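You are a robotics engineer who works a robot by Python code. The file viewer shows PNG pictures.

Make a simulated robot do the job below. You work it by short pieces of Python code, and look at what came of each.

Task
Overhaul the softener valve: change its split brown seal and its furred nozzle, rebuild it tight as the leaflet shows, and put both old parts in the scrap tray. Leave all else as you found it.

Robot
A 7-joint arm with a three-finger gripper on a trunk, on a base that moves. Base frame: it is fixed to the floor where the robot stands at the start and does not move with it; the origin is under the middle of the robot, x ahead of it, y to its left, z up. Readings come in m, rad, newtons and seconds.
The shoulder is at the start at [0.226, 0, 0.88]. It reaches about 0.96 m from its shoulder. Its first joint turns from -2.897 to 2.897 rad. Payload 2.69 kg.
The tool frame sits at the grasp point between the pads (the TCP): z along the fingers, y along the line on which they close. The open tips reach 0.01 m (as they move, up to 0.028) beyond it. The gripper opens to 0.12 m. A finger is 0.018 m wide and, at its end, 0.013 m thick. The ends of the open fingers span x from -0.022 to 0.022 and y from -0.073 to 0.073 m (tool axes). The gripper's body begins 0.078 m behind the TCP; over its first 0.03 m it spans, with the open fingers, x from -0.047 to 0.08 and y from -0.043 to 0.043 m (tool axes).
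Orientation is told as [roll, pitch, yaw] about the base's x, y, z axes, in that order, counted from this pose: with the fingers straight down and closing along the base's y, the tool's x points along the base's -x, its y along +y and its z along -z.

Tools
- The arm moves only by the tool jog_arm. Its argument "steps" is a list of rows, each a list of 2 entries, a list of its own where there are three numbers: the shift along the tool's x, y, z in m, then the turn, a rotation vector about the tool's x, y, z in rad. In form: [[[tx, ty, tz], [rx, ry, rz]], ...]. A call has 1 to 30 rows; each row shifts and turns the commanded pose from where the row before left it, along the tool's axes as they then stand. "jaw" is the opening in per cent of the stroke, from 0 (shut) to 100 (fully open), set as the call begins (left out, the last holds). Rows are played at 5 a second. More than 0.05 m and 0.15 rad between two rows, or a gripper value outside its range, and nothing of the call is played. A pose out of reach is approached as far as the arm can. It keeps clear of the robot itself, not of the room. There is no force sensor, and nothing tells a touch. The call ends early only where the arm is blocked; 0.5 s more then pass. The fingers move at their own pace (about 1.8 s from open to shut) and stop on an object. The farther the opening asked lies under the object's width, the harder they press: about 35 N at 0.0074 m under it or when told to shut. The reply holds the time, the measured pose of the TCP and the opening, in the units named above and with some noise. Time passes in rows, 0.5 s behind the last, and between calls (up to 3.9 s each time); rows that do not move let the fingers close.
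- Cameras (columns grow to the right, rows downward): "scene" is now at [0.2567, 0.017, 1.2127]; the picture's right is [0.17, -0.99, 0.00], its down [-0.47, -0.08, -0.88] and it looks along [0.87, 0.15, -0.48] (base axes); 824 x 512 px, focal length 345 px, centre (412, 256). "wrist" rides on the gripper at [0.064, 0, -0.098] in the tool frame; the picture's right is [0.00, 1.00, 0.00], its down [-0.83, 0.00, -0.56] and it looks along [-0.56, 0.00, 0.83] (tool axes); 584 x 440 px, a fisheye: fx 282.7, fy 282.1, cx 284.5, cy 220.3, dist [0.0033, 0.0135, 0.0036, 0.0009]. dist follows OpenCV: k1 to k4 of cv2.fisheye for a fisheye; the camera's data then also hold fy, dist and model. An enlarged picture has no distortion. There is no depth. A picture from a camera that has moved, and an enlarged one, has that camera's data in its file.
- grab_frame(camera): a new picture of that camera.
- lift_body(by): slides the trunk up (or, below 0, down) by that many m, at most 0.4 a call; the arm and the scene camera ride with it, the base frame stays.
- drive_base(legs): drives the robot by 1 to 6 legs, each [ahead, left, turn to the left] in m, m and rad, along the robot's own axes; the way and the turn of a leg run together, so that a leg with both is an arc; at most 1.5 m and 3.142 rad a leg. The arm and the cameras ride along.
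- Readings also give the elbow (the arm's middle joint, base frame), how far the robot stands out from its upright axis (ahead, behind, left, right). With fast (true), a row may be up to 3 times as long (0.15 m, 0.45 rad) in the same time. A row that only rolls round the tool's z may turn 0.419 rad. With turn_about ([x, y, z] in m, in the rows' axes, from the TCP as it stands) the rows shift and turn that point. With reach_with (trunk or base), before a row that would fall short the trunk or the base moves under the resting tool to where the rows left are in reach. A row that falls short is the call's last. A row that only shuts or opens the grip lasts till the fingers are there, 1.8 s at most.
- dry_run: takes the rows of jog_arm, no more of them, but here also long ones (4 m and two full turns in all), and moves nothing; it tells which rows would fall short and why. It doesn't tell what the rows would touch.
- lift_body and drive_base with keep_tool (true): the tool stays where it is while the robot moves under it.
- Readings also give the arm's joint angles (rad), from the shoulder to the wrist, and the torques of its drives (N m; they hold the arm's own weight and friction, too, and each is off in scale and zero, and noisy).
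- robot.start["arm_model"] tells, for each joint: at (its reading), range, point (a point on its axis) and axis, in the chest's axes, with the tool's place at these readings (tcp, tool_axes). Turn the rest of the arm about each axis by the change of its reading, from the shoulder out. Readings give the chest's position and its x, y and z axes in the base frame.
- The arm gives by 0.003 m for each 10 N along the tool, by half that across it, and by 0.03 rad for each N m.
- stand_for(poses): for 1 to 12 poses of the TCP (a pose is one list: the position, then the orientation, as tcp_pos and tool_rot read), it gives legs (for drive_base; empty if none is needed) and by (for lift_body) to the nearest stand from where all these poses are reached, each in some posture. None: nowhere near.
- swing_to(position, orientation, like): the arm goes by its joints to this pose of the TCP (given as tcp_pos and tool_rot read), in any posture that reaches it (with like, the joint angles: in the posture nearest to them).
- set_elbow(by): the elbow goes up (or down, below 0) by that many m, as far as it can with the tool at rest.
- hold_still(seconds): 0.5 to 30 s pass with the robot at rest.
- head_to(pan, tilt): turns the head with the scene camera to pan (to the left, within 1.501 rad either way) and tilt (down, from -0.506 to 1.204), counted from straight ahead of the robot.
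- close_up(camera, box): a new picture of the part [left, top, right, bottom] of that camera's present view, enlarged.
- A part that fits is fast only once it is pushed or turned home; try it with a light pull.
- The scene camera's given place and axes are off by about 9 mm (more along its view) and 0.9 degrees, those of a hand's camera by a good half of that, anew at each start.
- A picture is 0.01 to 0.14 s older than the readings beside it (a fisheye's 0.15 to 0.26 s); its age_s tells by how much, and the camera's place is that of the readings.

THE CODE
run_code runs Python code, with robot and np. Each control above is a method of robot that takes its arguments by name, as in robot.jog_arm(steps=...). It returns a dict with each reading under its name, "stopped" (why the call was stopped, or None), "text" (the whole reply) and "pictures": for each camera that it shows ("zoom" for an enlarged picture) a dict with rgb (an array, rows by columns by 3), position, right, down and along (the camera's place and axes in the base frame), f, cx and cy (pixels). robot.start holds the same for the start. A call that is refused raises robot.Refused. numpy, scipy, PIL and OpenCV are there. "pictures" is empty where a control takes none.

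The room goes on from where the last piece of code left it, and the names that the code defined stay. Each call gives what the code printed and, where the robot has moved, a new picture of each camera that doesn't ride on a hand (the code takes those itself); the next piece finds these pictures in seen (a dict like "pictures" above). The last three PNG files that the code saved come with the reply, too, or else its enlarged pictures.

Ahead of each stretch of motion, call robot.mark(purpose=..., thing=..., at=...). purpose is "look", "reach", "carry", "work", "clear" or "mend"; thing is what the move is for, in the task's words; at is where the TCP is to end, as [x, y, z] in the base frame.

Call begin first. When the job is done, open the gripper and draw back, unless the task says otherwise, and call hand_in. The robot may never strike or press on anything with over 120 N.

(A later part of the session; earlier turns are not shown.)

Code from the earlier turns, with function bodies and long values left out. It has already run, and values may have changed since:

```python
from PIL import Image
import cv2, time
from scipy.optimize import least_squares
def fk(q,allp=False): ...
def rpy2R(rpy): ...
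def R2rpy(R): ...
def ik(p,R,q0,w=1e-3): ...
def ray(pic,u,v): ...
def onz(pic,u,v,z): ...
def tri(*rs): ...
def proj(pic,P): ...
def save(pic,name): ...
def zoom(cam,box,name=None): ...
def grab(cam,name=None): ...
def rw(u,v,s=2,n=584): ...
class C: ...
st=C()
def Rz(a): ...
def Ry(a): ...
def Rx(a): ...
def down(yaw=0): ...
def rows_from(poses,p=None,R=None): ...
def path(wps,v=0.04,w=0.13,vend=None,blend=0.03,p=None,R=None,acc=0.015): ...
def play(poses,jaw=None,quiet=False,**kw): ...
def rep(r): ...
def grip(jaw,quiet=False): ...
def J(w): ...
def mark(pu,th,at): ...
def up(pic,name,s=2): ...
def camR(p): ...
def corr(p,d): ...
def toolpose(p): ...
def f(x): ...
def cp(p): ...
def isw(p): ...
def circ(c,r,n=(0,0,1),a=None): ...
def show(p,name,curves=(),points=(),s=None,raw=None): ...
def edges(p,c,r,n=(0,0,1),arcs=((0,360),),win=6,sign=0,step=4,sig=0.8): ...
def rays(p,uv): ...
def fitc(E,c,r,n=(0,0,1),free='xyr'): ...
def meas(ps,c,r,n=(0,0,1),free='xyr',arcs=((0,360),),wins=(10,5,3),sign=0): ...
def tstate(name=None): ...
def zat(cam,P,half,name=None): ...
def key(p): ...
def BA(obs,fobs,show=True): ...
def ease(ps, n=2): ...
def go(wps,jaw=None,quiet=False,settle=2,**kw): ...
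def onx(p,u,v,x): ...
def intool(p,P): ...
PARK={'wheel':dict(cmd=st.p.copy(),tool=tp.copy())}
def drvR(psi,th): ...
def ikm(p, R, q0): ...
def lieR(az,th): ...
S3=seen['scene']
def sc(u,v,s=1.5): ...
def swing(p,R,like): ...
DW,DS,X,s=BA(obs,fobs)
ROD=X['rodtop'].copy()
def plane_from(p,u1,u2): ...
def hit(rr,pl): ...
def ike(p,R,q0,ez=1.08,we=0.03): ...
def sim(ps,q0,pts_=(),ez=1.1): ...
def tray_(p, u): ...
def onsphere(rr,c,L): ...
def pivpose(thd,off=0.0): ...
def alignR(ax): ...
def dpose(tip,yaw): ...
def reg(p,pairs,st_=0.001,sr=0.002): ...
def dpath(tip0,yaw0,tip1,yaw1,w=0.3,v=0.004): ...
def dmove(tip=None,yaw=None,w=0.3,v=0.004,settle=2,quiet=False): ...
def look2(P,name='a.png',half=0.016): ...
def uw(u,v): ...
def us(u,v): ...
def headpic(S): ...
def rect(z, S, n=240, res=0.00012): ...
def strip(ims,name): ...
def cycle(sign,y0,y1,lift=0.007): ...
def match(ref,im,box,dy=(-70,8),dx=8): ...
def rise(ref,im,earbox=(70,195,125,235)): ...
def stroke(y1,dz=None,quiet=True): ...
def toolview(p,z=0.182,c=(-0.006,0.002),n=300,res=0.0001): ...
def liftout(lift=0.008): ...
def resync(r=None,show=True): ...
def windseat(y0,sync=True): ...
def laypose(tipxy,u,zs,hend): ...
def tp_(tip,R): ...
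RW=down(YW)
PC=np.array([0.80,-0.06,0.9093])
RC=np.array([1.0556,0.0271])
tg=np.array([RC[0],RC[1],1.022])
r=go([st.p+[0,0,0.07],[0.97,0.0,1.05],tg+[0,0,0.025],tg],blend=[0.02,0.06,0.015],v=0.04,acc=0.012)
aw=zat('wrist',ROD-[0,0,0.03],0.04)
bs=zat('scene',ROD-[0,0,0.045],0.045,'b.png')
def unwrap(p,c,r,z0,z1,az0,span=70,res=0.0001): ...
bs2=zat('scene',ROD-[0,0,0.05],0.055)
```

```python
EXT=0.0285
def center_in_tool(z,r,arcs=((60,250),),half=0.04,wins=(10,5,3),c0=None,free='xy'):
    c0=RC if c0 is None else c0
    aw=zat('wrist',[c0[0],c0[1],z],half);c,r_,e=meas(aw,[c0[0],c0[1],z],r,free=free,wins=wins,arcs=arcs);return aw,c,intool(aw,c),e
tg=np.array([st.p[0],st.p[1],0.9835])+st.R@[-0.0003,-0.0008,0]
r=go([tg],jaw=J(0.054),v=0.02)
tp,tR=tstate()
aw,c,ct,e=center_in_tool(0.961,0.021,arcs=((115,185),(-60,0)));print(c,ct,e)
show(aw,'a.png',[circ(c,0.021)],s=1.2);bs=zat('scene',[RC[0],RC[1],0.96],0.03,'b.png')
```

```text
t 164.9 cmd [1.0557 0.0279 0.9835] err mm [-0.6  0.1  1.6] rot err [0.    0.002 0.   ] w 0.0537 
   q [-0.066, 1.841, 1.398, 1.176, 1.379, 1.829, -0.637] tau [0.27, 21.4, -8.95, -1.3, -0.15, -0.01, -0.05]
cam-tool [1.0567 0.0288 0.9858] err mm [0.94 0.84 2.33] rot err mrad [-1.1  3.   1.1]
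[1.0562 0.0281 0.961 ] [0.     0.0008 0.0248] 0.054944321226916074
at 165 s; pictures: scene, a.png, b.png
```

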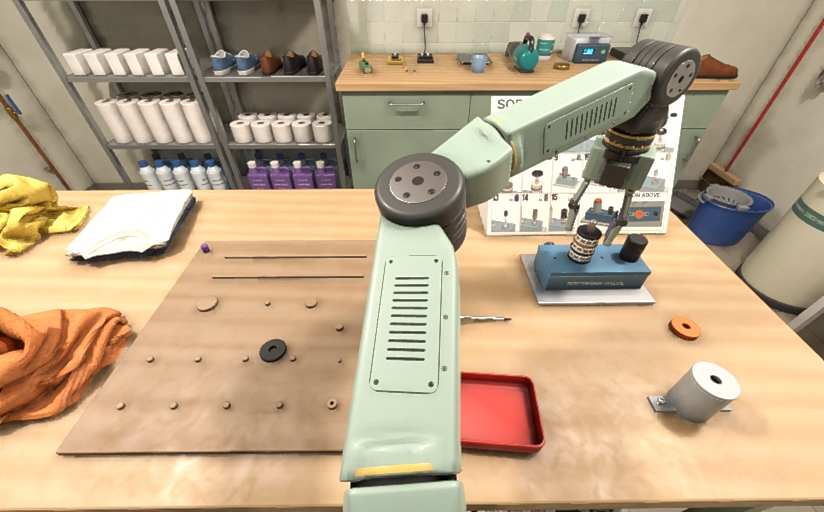

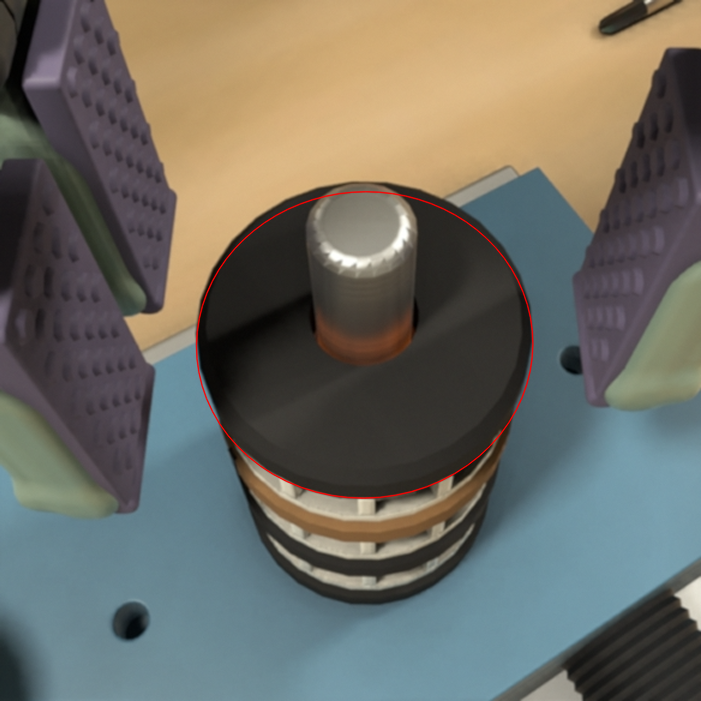

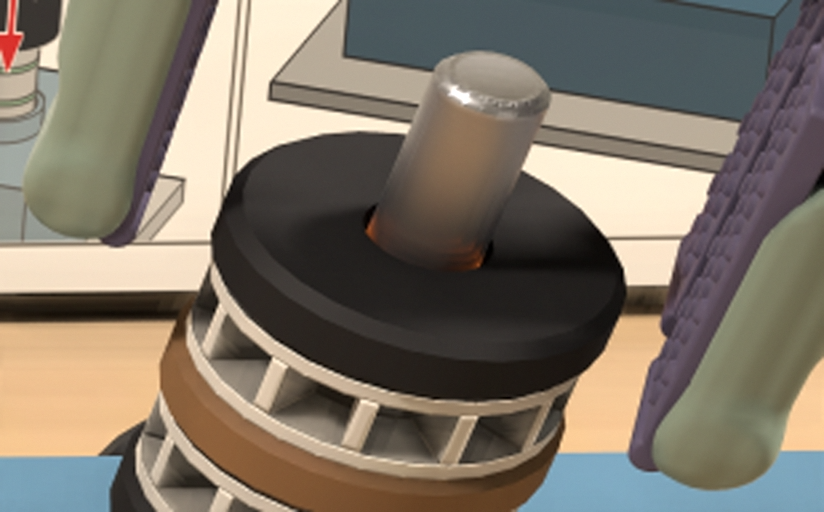

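```python
def band_fit(p,c0,ztop,zbot,r,wins=(10,5,3),far=(-55,55),near=(125,235),free='xy'):
    """centre of an upright cylinder from its far top edge and near bottom edge as the camera sees them"""
    q=cp(p);v=np.array(c0[:2])-q['position'][:2];az=np.degrees(np.arctan2(v[1],v[0]));c=np.array([c0[0],c0[1],0.,r])
    for w in wins:
        R_=[]
        for z,arc in ((ztop,far),(zbot,near)):
            if arc is None: continue
            arcs=[arc] if np.ndim(arc)==1 else arc
            uv=edges(p,[c[0],c[1],z+c[2]],c[3],arcs=[(az+a0,az+a1) for a0,a1 in arcs],win=w,step=3)
            if len(uv): R_.append((z,)+rays(p,uv))
        idx=['xyzr'.index(k) for k in free]
        def f(y):
            x=c.copy();x[idx]=y
            return np.concatenate([np.linalg.norm((o+D_*((z+x[2]-o[2])/D_[:,2])[:,None])[:,:2]-x[:2],axis=1)-x[3] for z,o,D_ in R_])*1e3
        s=least_squares(f,c[idx],loss='cauchy',f_scale=0.12,x_scale=1e-3);c[idx]=s.x
    return np.array([c[0],c[1],ztop+c[2]]),c[3],float(np.median(abs(s.fun)))
c,r_,e=band_fit(aw,RC,0.961,0.956,0.021,far=[(-70,-20),(20,70)],free='xyr');print(c,r_,e,intool(aw,c))
ct=intool(aw,c)
tg=st.p+st.R@[ct[0],ct[1]-0.0009,0.0018]
r=go([tg],v=0.003,settle=1,quiet=True)
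r=grip(J(0.035))
G1=dict(read=np.array(r['tcp_pos']),cmd=st.p.copy(),pic=zat('wrist',[RC[0],RC[1],0.955],0.045))
mark('work','top seal',tg+[0,0,0.01])
r=go([tg+[0,0,0.010]],v=0.003)
a,b=look2(np.r_[RC,0.962],'a.png',half=0.03)
```

```text
[1.0564 0.0293 0.961 ] 0.022610743640305263 0.0763648024315021 [-0.0004 -0.0003  0.0248]
t 166.8 cmd [1.056  0.0292 0.9817] err mm [ 0.3 -0.   1.9] rot err [-0.001  0.005 -0.002] w 0.0411 
   q [-0.068, 1.836, 1.398, 1.18, 1.377, 1.827, -0.637] tau [-0.6, 21.61, -8.46, -2.27, 0.59, -0.08, -0.07]
t 168.1 cmd [1.056  0.0292 0.9917] err mm [-1.4 -0.7 -1.3] rot err [-0.002  0.004 -0.002] w 0.0411 
   q [-0.065, 1.848, 1.391, 1.166, 1.372, 1.838, -0.632] tau [-2.27, 23.44, -9.03, -2.73, 0.81, 0.37, -0.09]
at 168 s; pictures: scene, a.png
```

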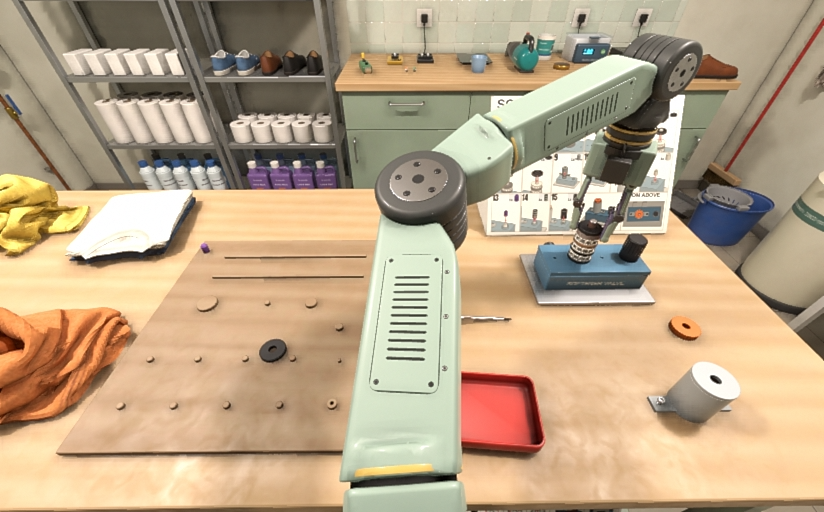

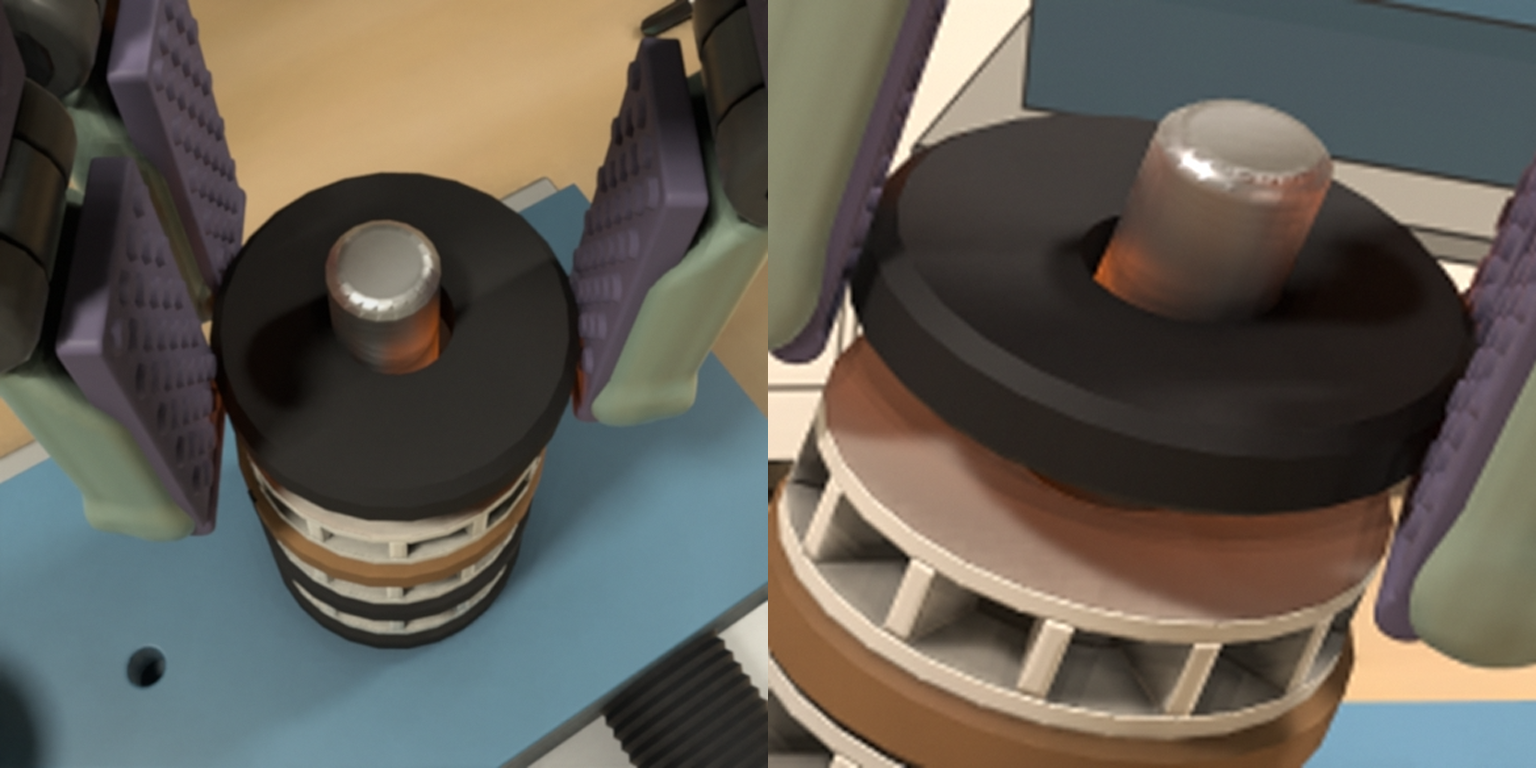

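```python
P_S1=np.array([0.90,0.065,0.8666])
mark('carry','top seal',P_S1)
c0=st.p+st.R@[0,0.0012,0]
r=go([c0+[0,0,0.008],np.r_[c0[:2],1.035],[0.95,0.05,1.02],P_S1+[0,0,0.05],P_S1+[0,0,0.005]],blend=[0.002,0.008,0.05,0.03],v=0.03,acc=0.008,settle=0,quiet=True)
r=go([P_S1+[0,0,-0.001]],v=0.003)
tp,tR=tstate()
a,b=look2(P_S1-[0,0,0.025],'a.png',half=0.032)
```

```text
t 172.0 cmd [0.9    0.065  0.8656] err mm [-0.9  0.   2.7] rot err [-0.001  0.     0.   ] w 0.0411 
   q [-0.335, 1.751, 1.475, 1.946, 1.368, 1.592, -1.1] tau [0.21, 14.76, -8.66, -2.07, -0.13, -0.12, -0.05]
cam-tool [0.9003 0.065  0.8677] err mm [0.27 0.03 2.05] rot err mrad [-1.3 -0.1  1.6]
at 172 s; pictures: scene, a.png
```

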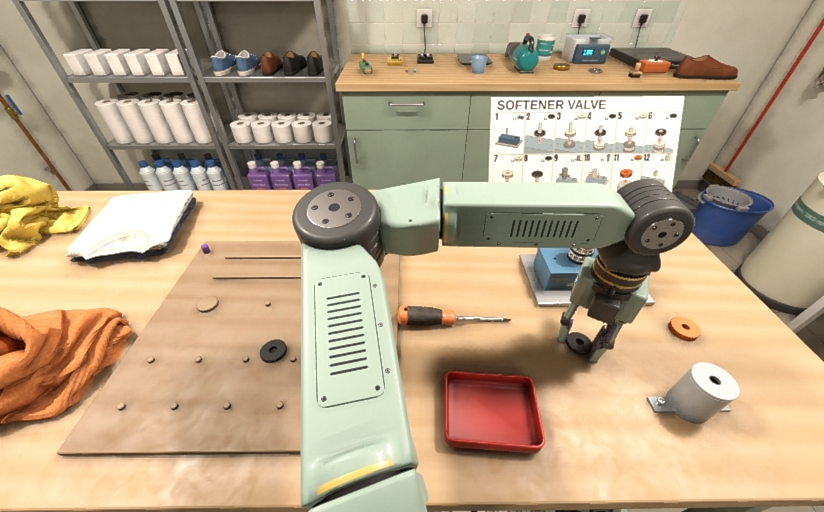

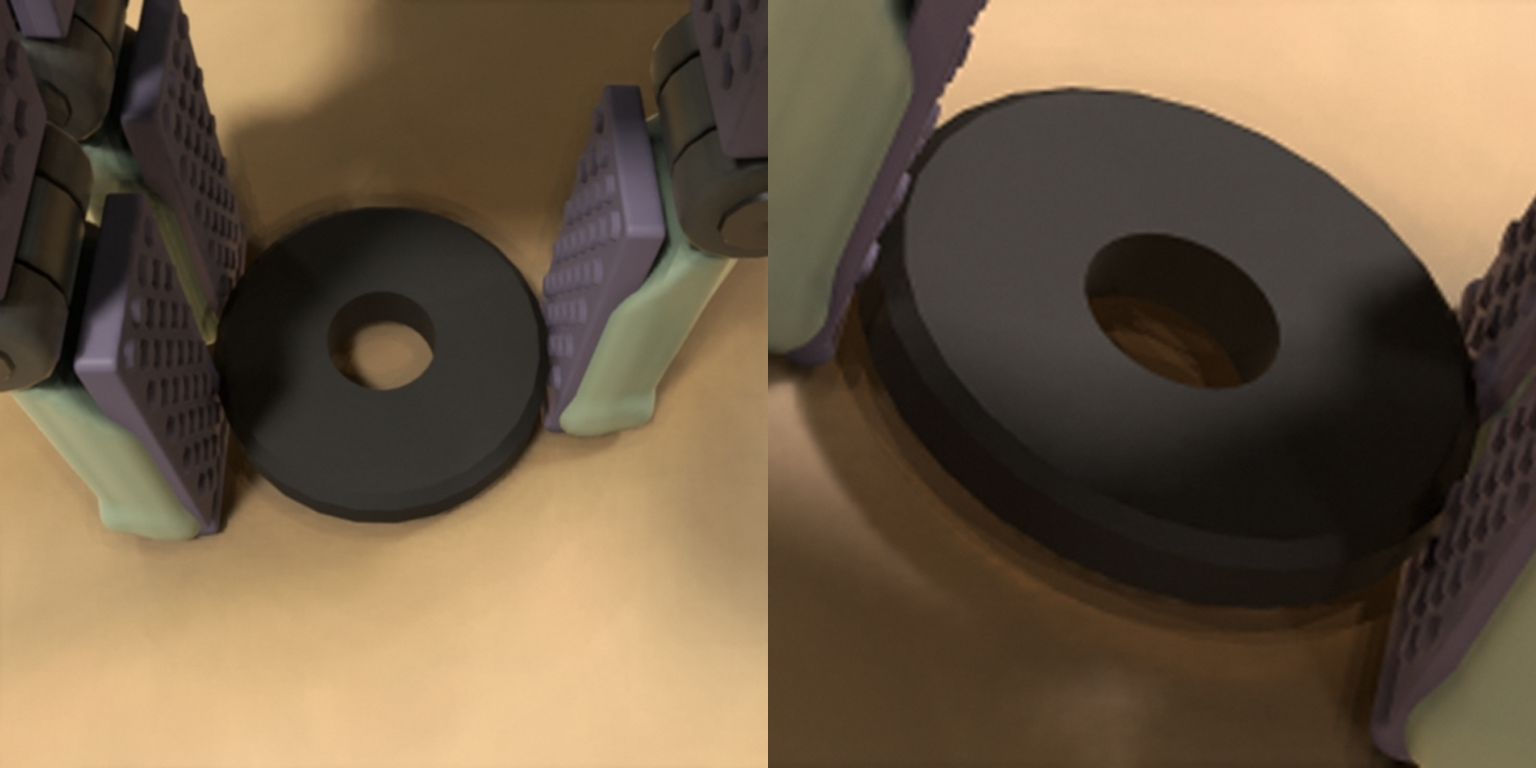

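```python
EXT=0.030
PARK['seal']=dict(cmd=st.p.copy(),read=np.array(r['tcp_pos']))
mark('clear','top seal',st.p+[0,0,0.05])
r=play([(st.p+[0,0,0.0015],st.R)],jaw=J(0.054),quiet=True)
RCc=np.array([1.0558,0.0275])
tg=np.r_[RCc,0.9745]
mark('reach','spacer',tg)
r=go([st.p+[0,0,0.06],[0.96,0.05,1.035],np.r_[RCc,1.045],np.r_[RCc,1.0],tg],blend=[0.02,0.06,0.02,0.0],v=0.035,acc=0.008)
tp,tR=tstate()
aw=zat('wrist',np.r_[RC,0.95],0.04)
c,r_,e=band_fit(aw,RC,0.9548,0.9548,0.020,far=[(-75,-35),(35,75)],near=None,wins=(8,4,3));print(c,r_,e,intool(aw,c))
show(aw,'a.png',[circ(c,0.020)],s=1.2);bs=zat('scene',[RC[0],RC[1],0.95],0.03,'b.png')
```

```text
t 175.9 cmd [1.0558 0.0275 0.9745] err mm [-1.1  1.6  1.9] rot err [-0.002  0.     0.001] w 0.0539 
   q [-0.077, 1.862, 1.45, 1.196, 1.339, 1.784, -0.641] tau [0.07, 20.96, -8.9, -2.24, -0.16, 0.0, 0.0]
cam-tool [1.0558 0.0276 0.9744] err mm [ 0.    0.07 -0.06] rot err mrad [-3.3  0.8  1. ]
[1.0567 0.0266 0.9548] 0.02 0.08235509482983419 [0.0012 0.0003 0.0196]
at 176 s; pictures: scene, a.png, b.png
```

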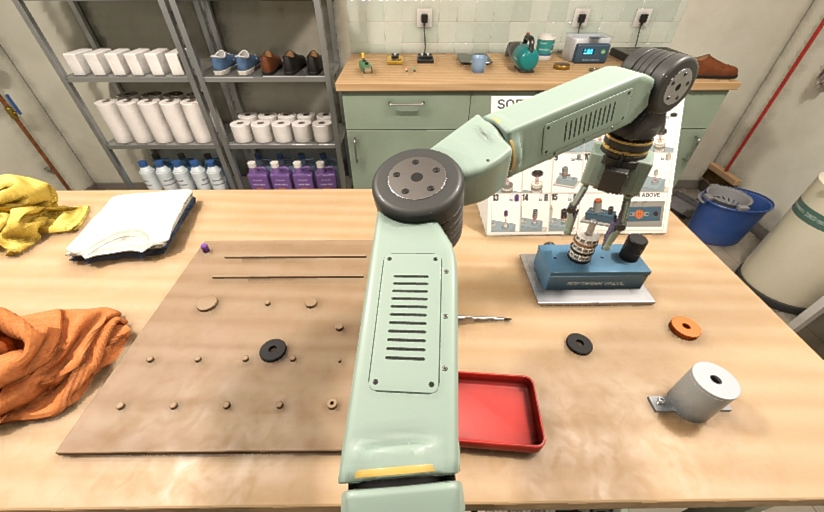

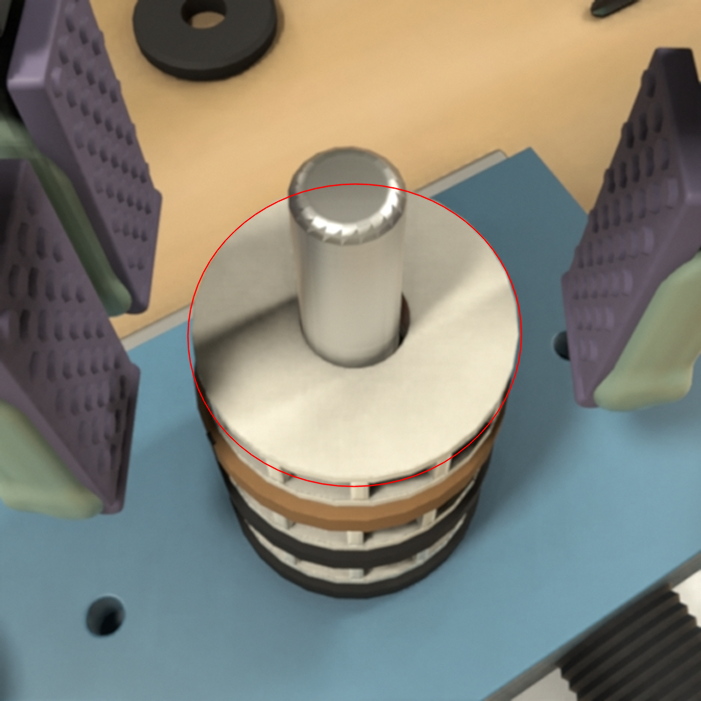

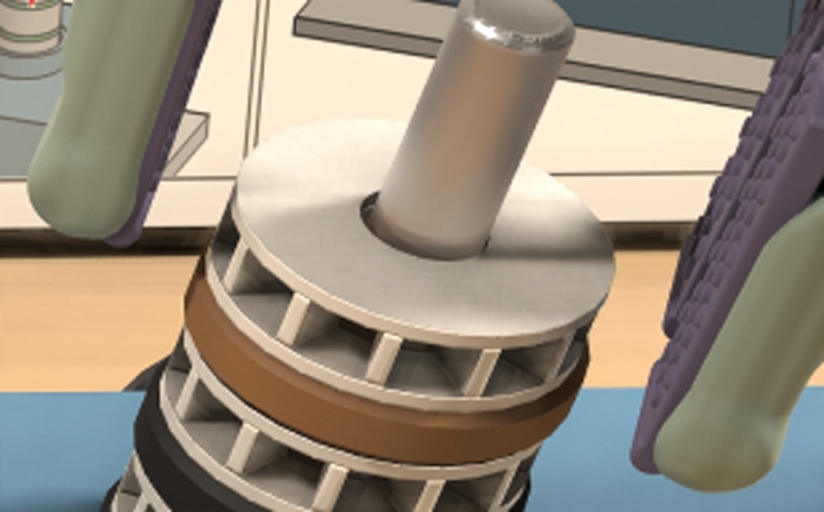

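```python
r=grip(J(0.034))
G2=dict(read=np.array(r['tcp_pos']),cmd=st.p.copy(),pic=zat('wrist',[RC[0],RC[1],0.95],0.045))
P_S2=np.array([0.90,-0.015,0.9755-(0.9438-0.8378)])
mark('carry','spacer',P_S2)
r=go([st.p+[0,0,0.012]],v=0.005,settle=0,vend=0.005)
bs=zat('scene',[RC[0],RC[1],0.95],0.035,'b.png')
r=go([np.r_[st.p[:2],1.037],[0.95,0.0,1.02],P_S2+[0,0,0.05],P_S2+[0,0,0.005]],blend=[0.008,0.05,0.03],v=0.03,acc=0.008,settle=0,quiet=True)
r=go([P_S2+[0,0,-0.002]],v=0.003)
a,b=look2(P_S2-[0,0,0.025],'a.png',half=0.032)
```

```text
t 177.0 cmd [1.0558 0.0275 0.9745] err mm [-1.2  1.4  1.5] rot err [-0.002  0.     0.001] w 0.0386 
   q [-0.077, 1.862, 1.45, 1.197, 1.339, 1.784, -0.641] tau [0.22, 21.16, -8.92, -2.1, -0.08, -0.01, -0.05]
t 177.9 cmd [1.0558 0.0275 0.9865] err mm [-1.1  0.2  0.6] rot err [-0.002  0.    -0.001] w 0.0386 
   q [-0.066, 1.878, 1.443, 1.171, 1.33, 1.801, -0.632] tau [-0.14, 21.2, -8.82, -1.74, -0.05, 0.0, -0.1]
t 182.0 cmd [ 0.9    -0.015   0.8675] err mm [-1.8  1.2  2.3] rot err [-0.002  0.     0.001] w 0.0386 
   q [-0.11, 1.768, 1.52, 1.756, 1.367, 1.583, -1.129] tau [0.44, 16.78, -10.16, -1.69, -0.04, -0.1, -0.06]
at 182 s; pictures: scene, b.png, a.png
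```

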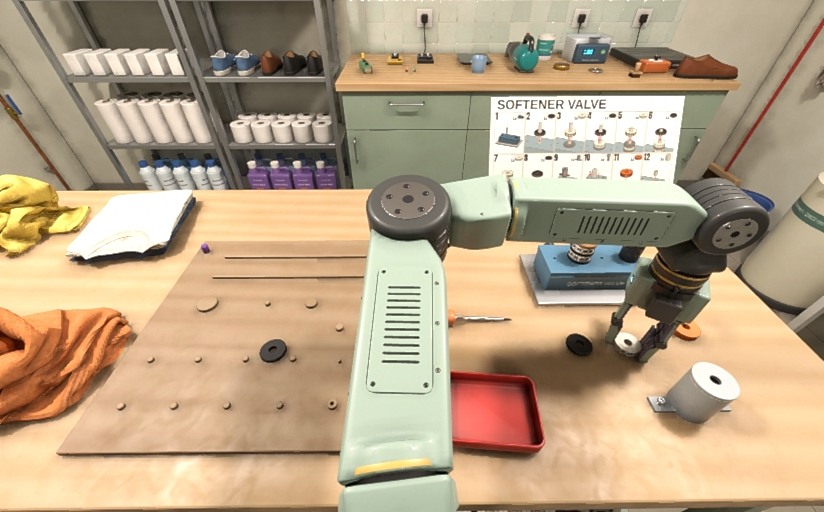

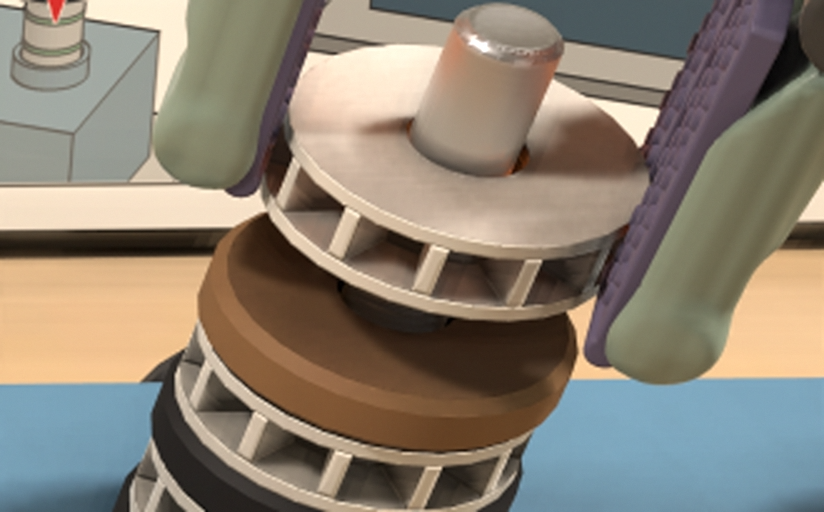

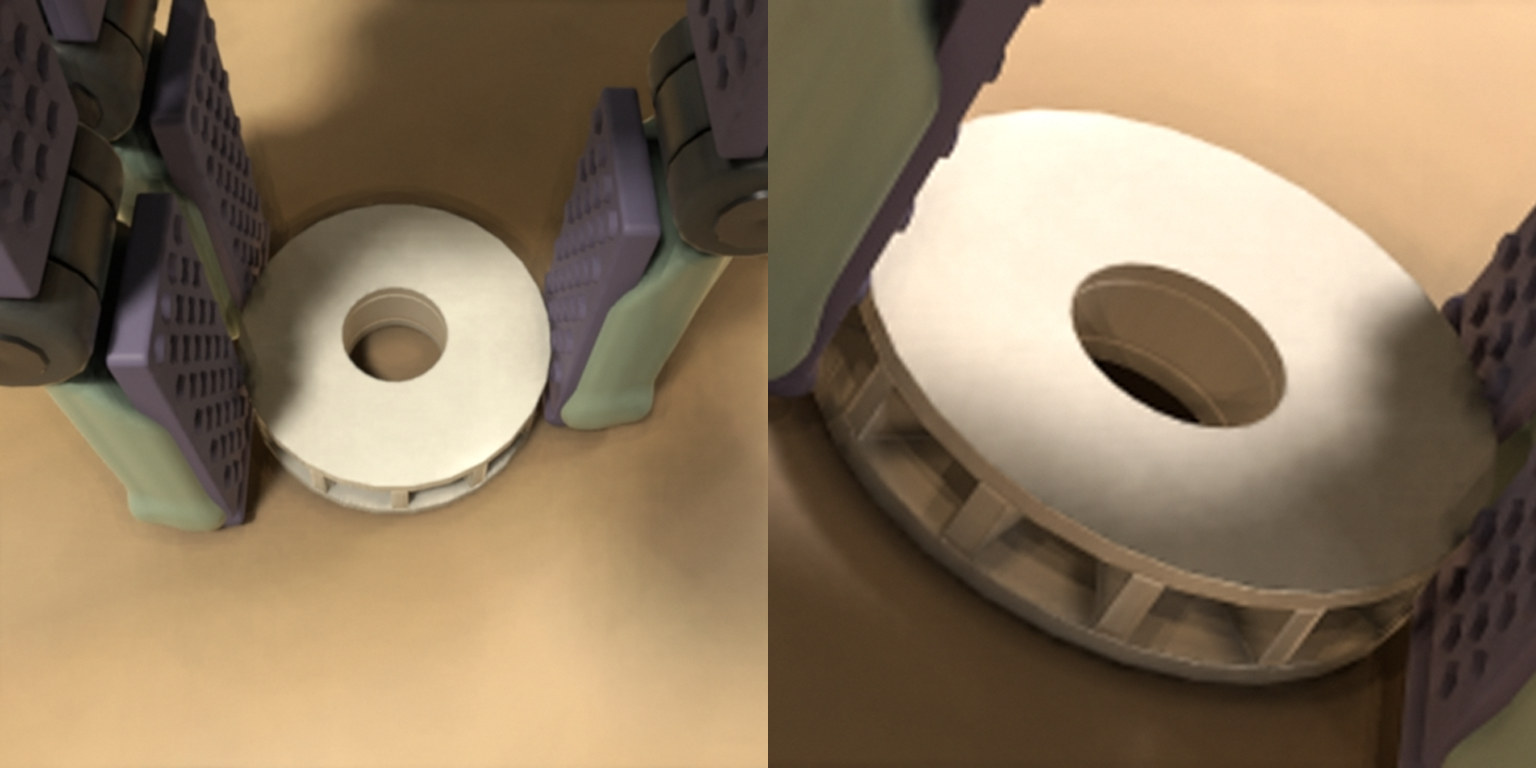

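```python
PARK['spacer']=dict(cmd=st.p.copy(),read=np.array(r['tcp_pos']))
mark('clear','spacer',st.p+[0,0,0.05])
r=play([(st.p+[0,0,0.001],st.R)],jaw=J(0.054),quiet=True)
tg=np.r_[RCc,0.9648]
mark('reach','split brown seal',tg)
r=go([st.p+[0,0,0.06],[0.96,0.0,1.035],np.r_[RCc,1.045],np.r_[RCc,1.0],tg],blend=[0.02,0.06,0.02,0.0],v=0.035,acc=0.008)
tp,tR=tstate()
aw=zat('wrist',np.r_[RC,0.945],0.04)
c,r_,e=band_fit(aw,RC,0.9422,0.9372,0.021,far=[(-75,-35),(35,75)],near=None,wins=(8,4,3));print(c,r_,e,intool(aw,c))
show(aw,'a.png',[circ(c,0.021)],s=1.2);bs=zat('scene',[RC[0],RC[1],0.94],0.03,'b.png')
print([onz(cp(S3),*u,0.86) for u in [(446,371),(535,375),(546,451),(444,448)]])
```

```text
t 186.2 cmd [1.0558 0.0275 0.9648] err mm [-0.1  1.9 -0.5] rot err [-0.002  0.     0.001] w 0.0538 
   q [-0.084, 1.85, 1.459, 1.211, 1.344, 1.768, -0.644] tau [-0.06, 21.62, -9.14, -2.59, -0.16, 0.09, 0.01]
cam-tool [1.0549 0.0291 0.9659] err mm [-0.89  1.57  1.13] rot err mrad [0.3 0.3 2.1]
[1.0541 0.0291 0.9422] 0.021 0.04126714812695449 [-0.0008  0.0004  0.0237]
[array([0.8405, 0.2937, 0.86  ]), array([0.8336, 0.1614, 0.86  ]), array([0.7291, 0.1758, 0.86  ]), array([0.733 , 0.3046, 0.86  ])]
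at 186 s; pictures: scene, a.png, b.png
```

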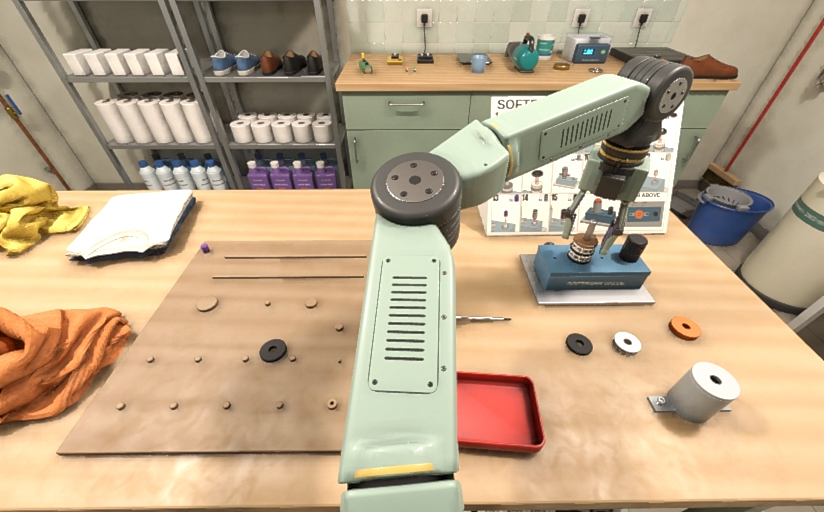

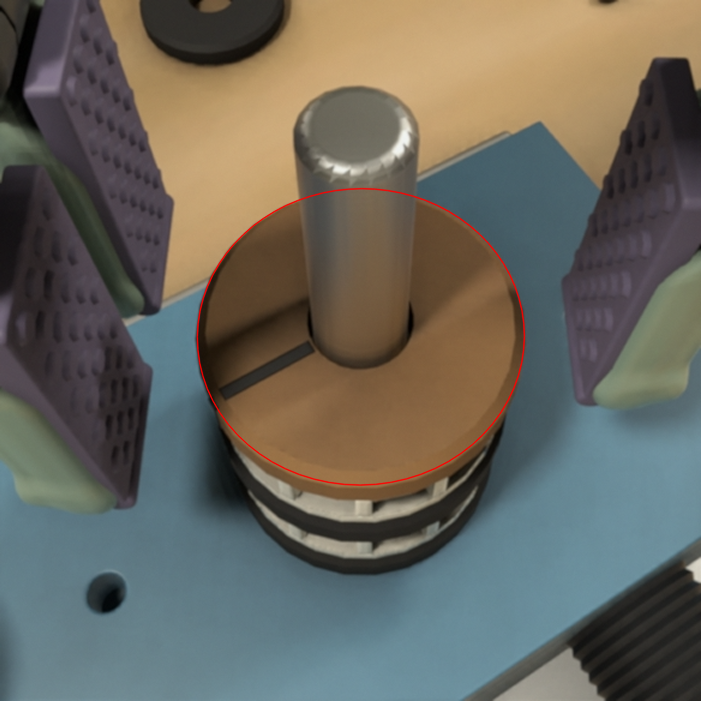

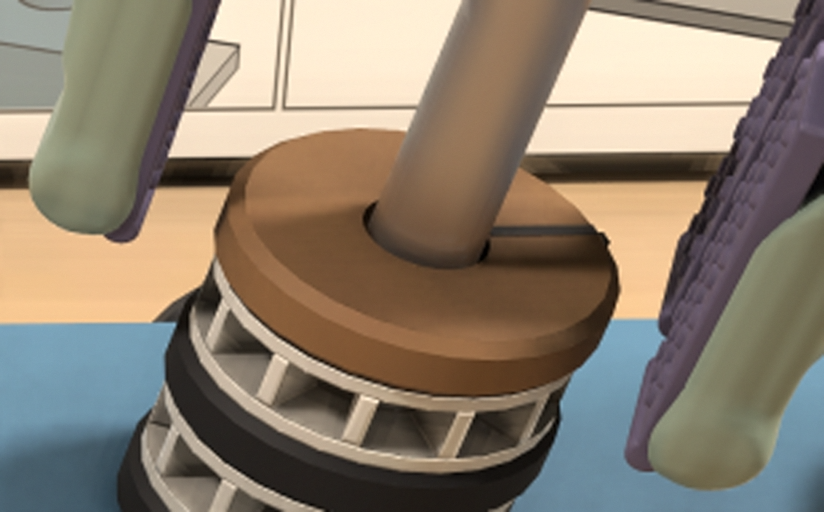

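```python
r=grip(J(0.036))
G3=dict(read=np.array(r['tcp_pos']),cmd=st.p.copy(),pic=zat('wrist',[RC[0],RC[1],0.94],0.045))
PT1=np.array([0.787,0.222,0.8715])
mark('carry','split brown seal',PT1)
ps=ease(path([np.r_[st.p[:2],1.037],[0.93,0.12,1.02],PT1+[0,0,0.06],PT1],blend=[0.008,0.06,0.03],v=0.03,acc=0.006))
print(len(ps),robot.dry_run(steps=rows_from(ps[:30]))['text'],np.round(sim(ps,r['joint angles'])[-1],2))
r=play(ps);print(r['elbow'])
a,b=look2(PT1-[0,0,0.025],'a.png',half=0.07)
```

```text
t 187.3 cmd [1.0558 0.0275 0.9648] err mm [-0.1  1.9 -0.2] rot err [-0.002  0.     0.001] w 0.0408 
   q [-0.084, 1.85, 1.459, 1.211, 1.344, 1.768, -0.644] tau [0.23, 21.32, -8.86, -2.28, -0.01, 0.03, -0.07]
22 every row is in reach [-0.84  1.77  1.32  2.51  1.25  1.55 -1.17  0.01  1.1   1.11]
t 191.9 cmd [0.787  0.222  0.8715] err mm [-2.  1.  2.] rot err [-0.003 -0.002  0.001] w 0.0408 
   q [-0.826, 1.696, 1.293, 2.517, 1.272, 1.627, -1.196] tau [-0.01, 11.11, -7.56, -2.83, -0.08, 0.04, -0.04]
[0.8068, 0.5808, 1.0733]
at 192 s; pictures: scene, a.png
```

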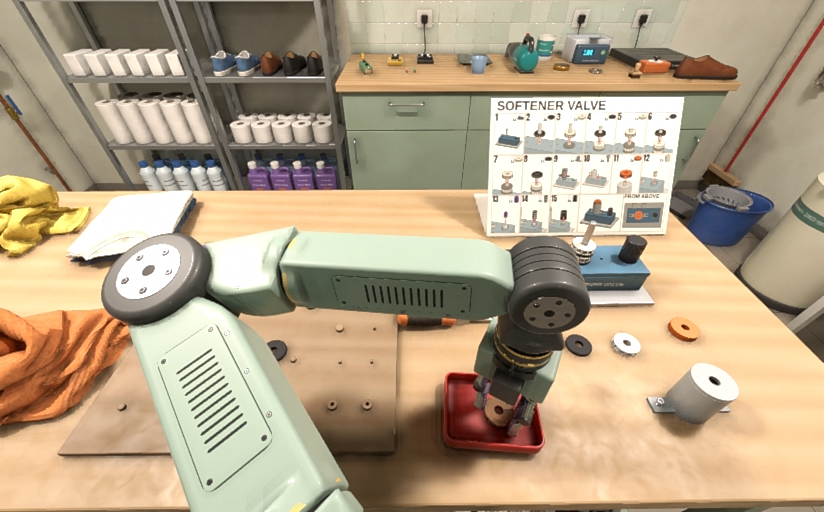

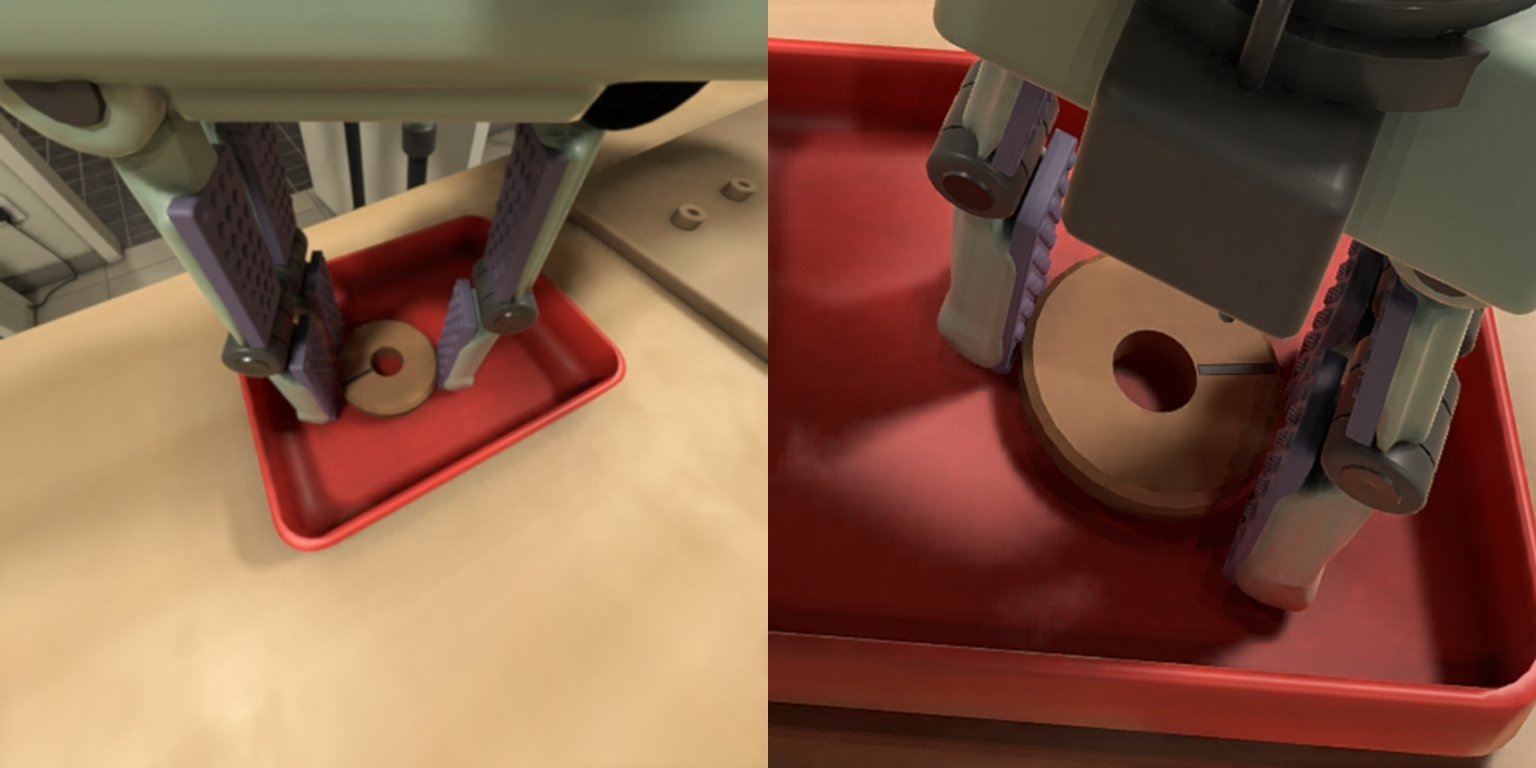

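```python
mark('clear','split brown seal',st.p+[0,0,0.05])
r=play([(st.p+[0,0,-0.001],st.R)],jaw=J(0.050),quiet=True)
NS=X['sealN'].copy();RN=down(np.radians(90))
tg=np.r_[NS[:2],0.905]
mark('reach','new seal',tg)
ps=ease(path([st.p+[0,0,0.06],([0.85,0.42,0.96],down(np.radians(115))),(tg+[0,0,0.03],RN),(tg,RN)],blend=[0.02,0.08,0.02],v=0.04,acc=0.01))
r=play(ps[:3],quiet=True);r=play(ps[3:],jaw=J(0.054));print(r['elbow'])
tp,tR=tstate()
aw=zat('wrist',NS,0.05)
c,r_,e=band_fit(aw,NS,0.854,0.849,0.021,wins=(12,6,3),free='xyz');print(c,r_,e,intool(aw,c))
show(aw,'a.png',[circ(c,0.021),circ(c-[0,0,0.005],0.021)],s=1.2);bs=zat('scene',NS,0.05,'b.png')
```

```text
t 196.7 cmd [0.883  0.5688 0.905 ] err mm [-0.5  1.3  2.3] rot err [ 0.004 -0.001 -0.003] w 0.0539 
   q [-1.637, 1.73, 1.33, 2.07, 1.316, 1.703, 1.103] tau [-0.24, 14.03, -9.6, -1.75, 0.02, -0.05, -0.11]
[0.5515, 0.6992, 1.0828]
cam-tool [0.8834 0.5693 0.9062] err mm [0.44 0.48 1.25] rot err mrad [ 0.7 -0.8 -3.9]
[0.8817 0.5685 0.852 ] 0.021 0.0408322488262107 [0.0008 0.0018 0.0542]
at 197 s; pictures: scene, a.png, b.png
```

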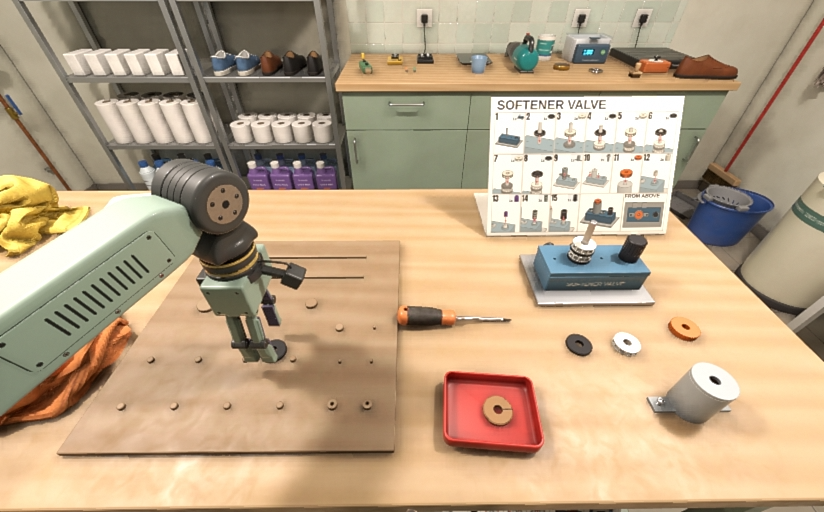

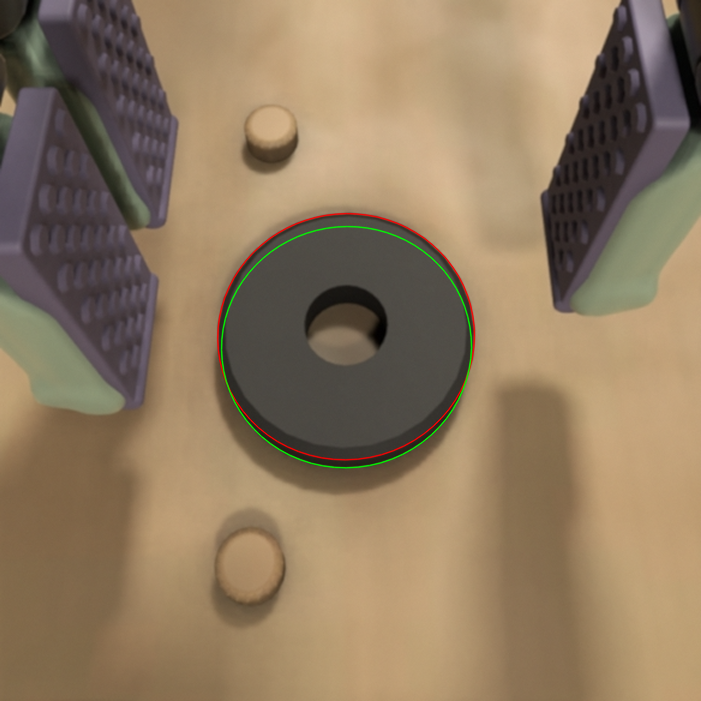

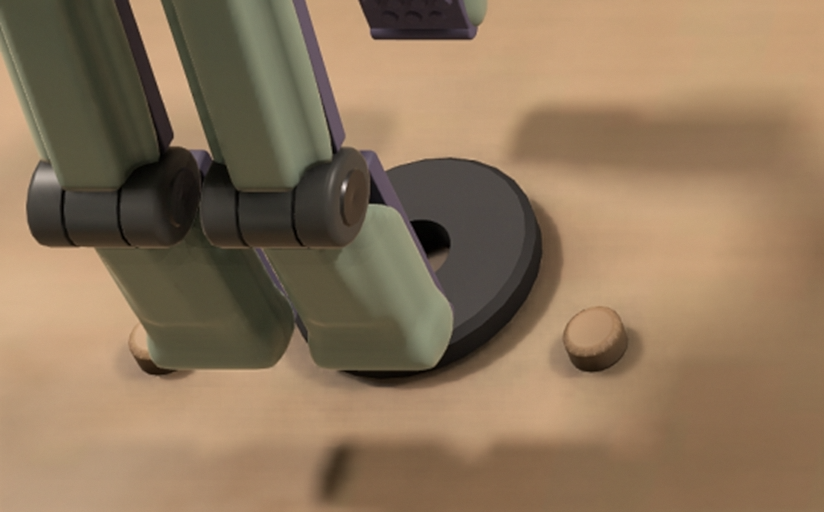

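```python
tg=st.p+st.R@[0.0012,0.0009,0.0288]
r=go([tg],v=0.012)
r=grip(J(0.035))
tp,tR=tstate()
aw=zat('wrist',NS,0.04)
c,r_,e=band_fit(aw,NS,0.853,0.848,0.021,wins=(10,6,3),free='xyz',far=(-45,45),near=(135,225));print(c,r_,e,intool(aw,c))
show(aw,'a.png',[circ(c,0.021),circ(c-[0,0,0.005],0.021)],s=1.2);bs=zat('scene',NS,0.04,'b.png')
```

```text
t 198.0 cmd [0.8821 0.5676 0.8762] err mm [0.9 1.2 4. ] rot err [ 0.004 -0.001 -0.003] w 0.0539 
   q [-1.641, 1.695, 1.386, 2.098, 1.372, 1.667, 1.094] tau [0.38, 14.24, -9.24, -1.59, 0.0, -0.01, -0.01]
t 199.4 cmd [0.8821 0.5676 0.8762] err mm [0.8 1.2 4.2] rot err [ 0.004 -0.001 -0.003] w 0.0407 
   q [-1.641, 1.695, 1.386, 2.096, 1.37, 1.667, 1.094] tau [0.44, 14.28, -9.22, -2.1, -0.09, 0.09, -0.02]
cam-tool [0.8831 0.569  0.8789] err mm [0.98 1.44 2.75] rot err mrad [ 2.4  0.8 -3.8]
[0.8828 0.57   0.8546] 0.021 0.03448158341391727 [-0.0009  0.0002  0.0243]
at 199 s; pictures: scene, a.png, b.png
```

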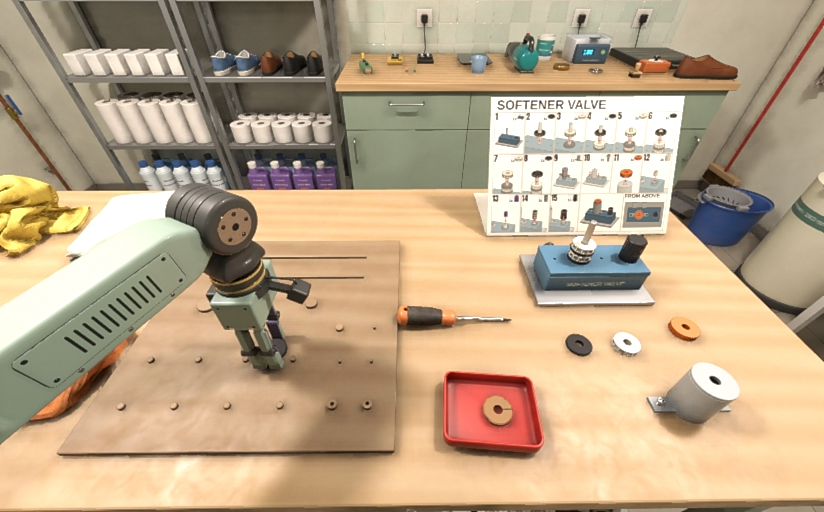

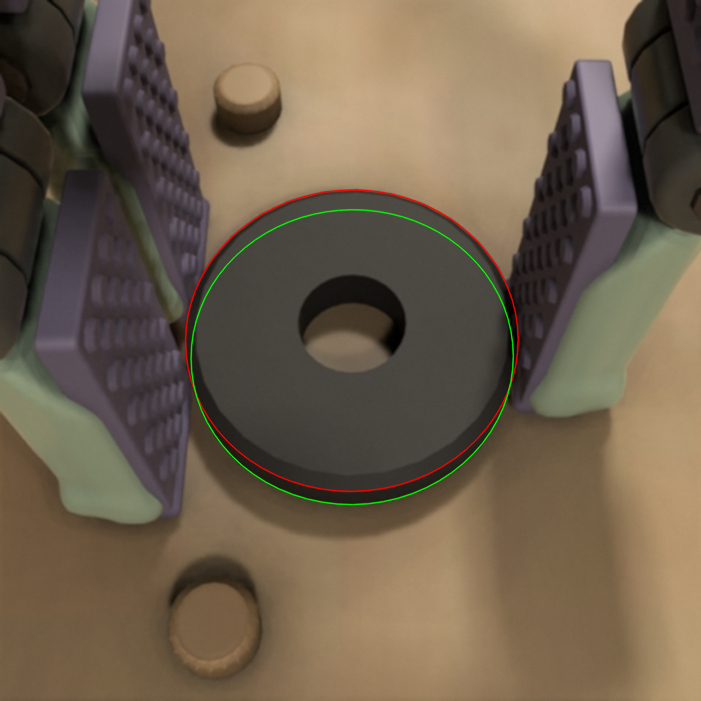

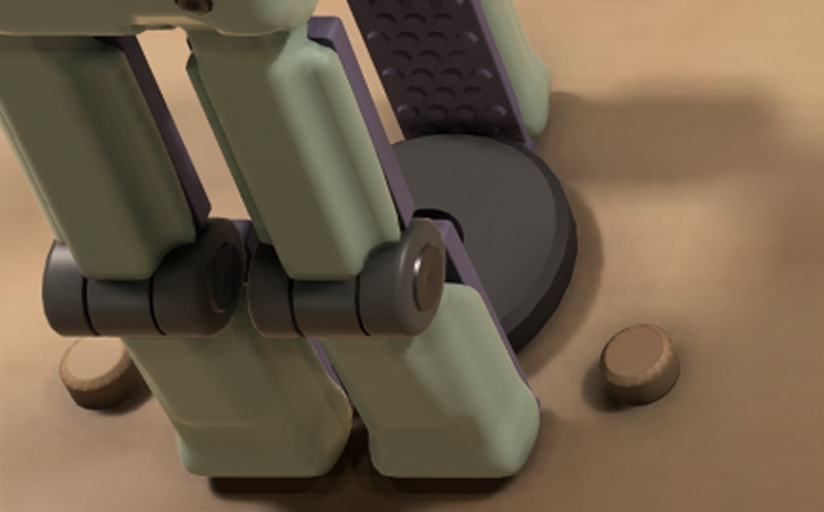

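```python
ZB=0.8978;RC=np.array([1.0556,0.0269]);VD=np.array([-0.0105,1.0]);HOLES=[np.r_[RC+0.045*VD,ZB],np.r_[RC-0.045*VD,ZB]]
def darkblob(p,P,rad=0.0026):
    # centre of a dark hole in a level face: rectify, then fit its rim
    c,r_,e=meas(p,P,rad,free='xy',wins=(int(max(5,0.0028*p['f']/np.linalg.norm(cp(p)['position']-P))),4,3),sign=1);return c,e
def shifted(p,d):
    q=dict(p);q['position']=np.array(p['position'])+d;return q
def regholes(cam,which=(0,1)):
    ds=[];ims=[]
    for i in which:
        p=zat(cam,HOLES[i],0.012);c,e=darkblob(p,HOLES[i]);ds.append(HOLES[i]-c);ims.append((p,c))
    return np.array(ds),ims
def band_pts(p,c,ztop,zbot,r,far,near,w):
    q=cp(p);v=np.array(c[:2])-q['position'][:2];az=np.degrees(np.arctan2(v[1],v[0]));R_=[]
    for z,arc in ((ztop,far),(zbot,near)):
        if arc is None: continue
        arcs=[arc] if np.ndim(arc)==1 else arc
        uv=edges(p,[c[0],c[1],z+c[2]],r,arcs=[(az+a0,az+a1) for a0,a1 in arcs],win=w,step=3)
        if len(uv): R_.append((z,)+rays(p,uv))
    return R_
def band_multi(specs,c0,ztop,zbot,r,wins=(12,6,3)):
    c=np.array([c0[0],c0[1],0.])
    for w in wins:
        R_=[]
        for p,far,near in specs: R_+=band_pts(p,c,ztop,zbot,r,far,near,w)
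        def f(x): return np.concatenate([np.linalg.norm((o+D_*((z+x[2]-o[2])/D_[:,2])[:,None])[:,:2]-x[:2],axis=1)-r for z,o,D_ in R_])*1e3
        s=least_squares(f,c,loss='cauchy',f_scale=0.15,x_scale=1e-3);c=s.x
    return np.array([c[0],c[1],ztop+c[2]]),float(np.median(abs(s.fun)))
def overlay2(a,b,curves,name='a.png'):
    show(a,'_1.png',curves,s=768/584);show(b,'_2.png',curves,s=1.5)
    A=np.array(Image.open('_1.png'))[:768,:768];B=np.array(Image.open('_2.png'))[:768,234:1002]
    import os;os.remove('_1.png');os.remove('_2.png')
    Image.fromarray(np.hstack([A,B])).save(name)
tg=np.r_[RC,1.020]-RW@[-0.0006,0.0006,0]
mark('carry','new seal',np.r_[RC,0.967])
ps=ease(path([st.p+[0,0,0.06],([0.97,0.25,1.05],down(np.radians(130))),(tg+[0,0,0.03],RW),(tg,RW)],blend=[0.02,0.1,0.02],v=0.04,acc=0.008))
r=play(ps);print(r['elbow'])
def hovercheck(zoff,th,rad,half=0.035,specs=None,refs=None):
    tp,tR=tstate()
    dw,iw=regholes('wrist');ds,is_=regholes('scene');print('reg wrist',np.round(dw[:,:2]*1e3,2).tolist(),'scene',np.round(ds[:,:2]*1e3,2).tolist())
    c0=tp+tR@[0,0.0005,zoff]
    a=shifted(zat('wrist',c0-[0,0,0.008],half*1.2),dw.mean(0));b=shifted(zat('scene',c0-[0,0,0.008],half),ds.mean(0))
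    c,e=band_multi([(a,(-50,50),(130,230)),(b,(-45,45),(135,225))],c0,c0[2],c0[2]-th,rad)
    print('held - rod mm',np.round((c[:2]-RC)*1e3,2),'z',round(c[2],4),'e',round(e,3),'in tool',intool(a,c))
    overlay2(a,b,[circ(c,rad),circ(c-[0,0,th],rad),circ(np.r_[RC,0.9823],0.006)])
    return c
c=hovercheck(0.0245,0.005,0.021)
```

```text
t 204.2 cmd [1.0564 0.0271 1.02  ] err mm [-0.8  0.9  0.7] rot err [ 0.002  0.001 -0.003] w 0.0404 
   q [-0.042, 1.986, 1.532, 1.093, 1.211, 1.791, -0.576] tau [-0.1, 21.63, -8.46, -3.1, -0.18, 0.1, -0.1]
[0.8691, 0.3232, 1.1649]
cam-tool [1.0575 0.027  1.0198] err mm [ 1.13 -0.09 -0.16] rot err mrad [ 1.7 -0.3 -0.3]
reg wrist [[0.52, -0.08], [0.61, 0.2]] scene [[-0.14, -0.14], [-0.12, -0.14]]
held - rod mm [1.92 0.34] z 0.996 e 0.139 in tool [-0.0006  0.0002  0.0238]
at 204 s; pictures: scene, a.png
```

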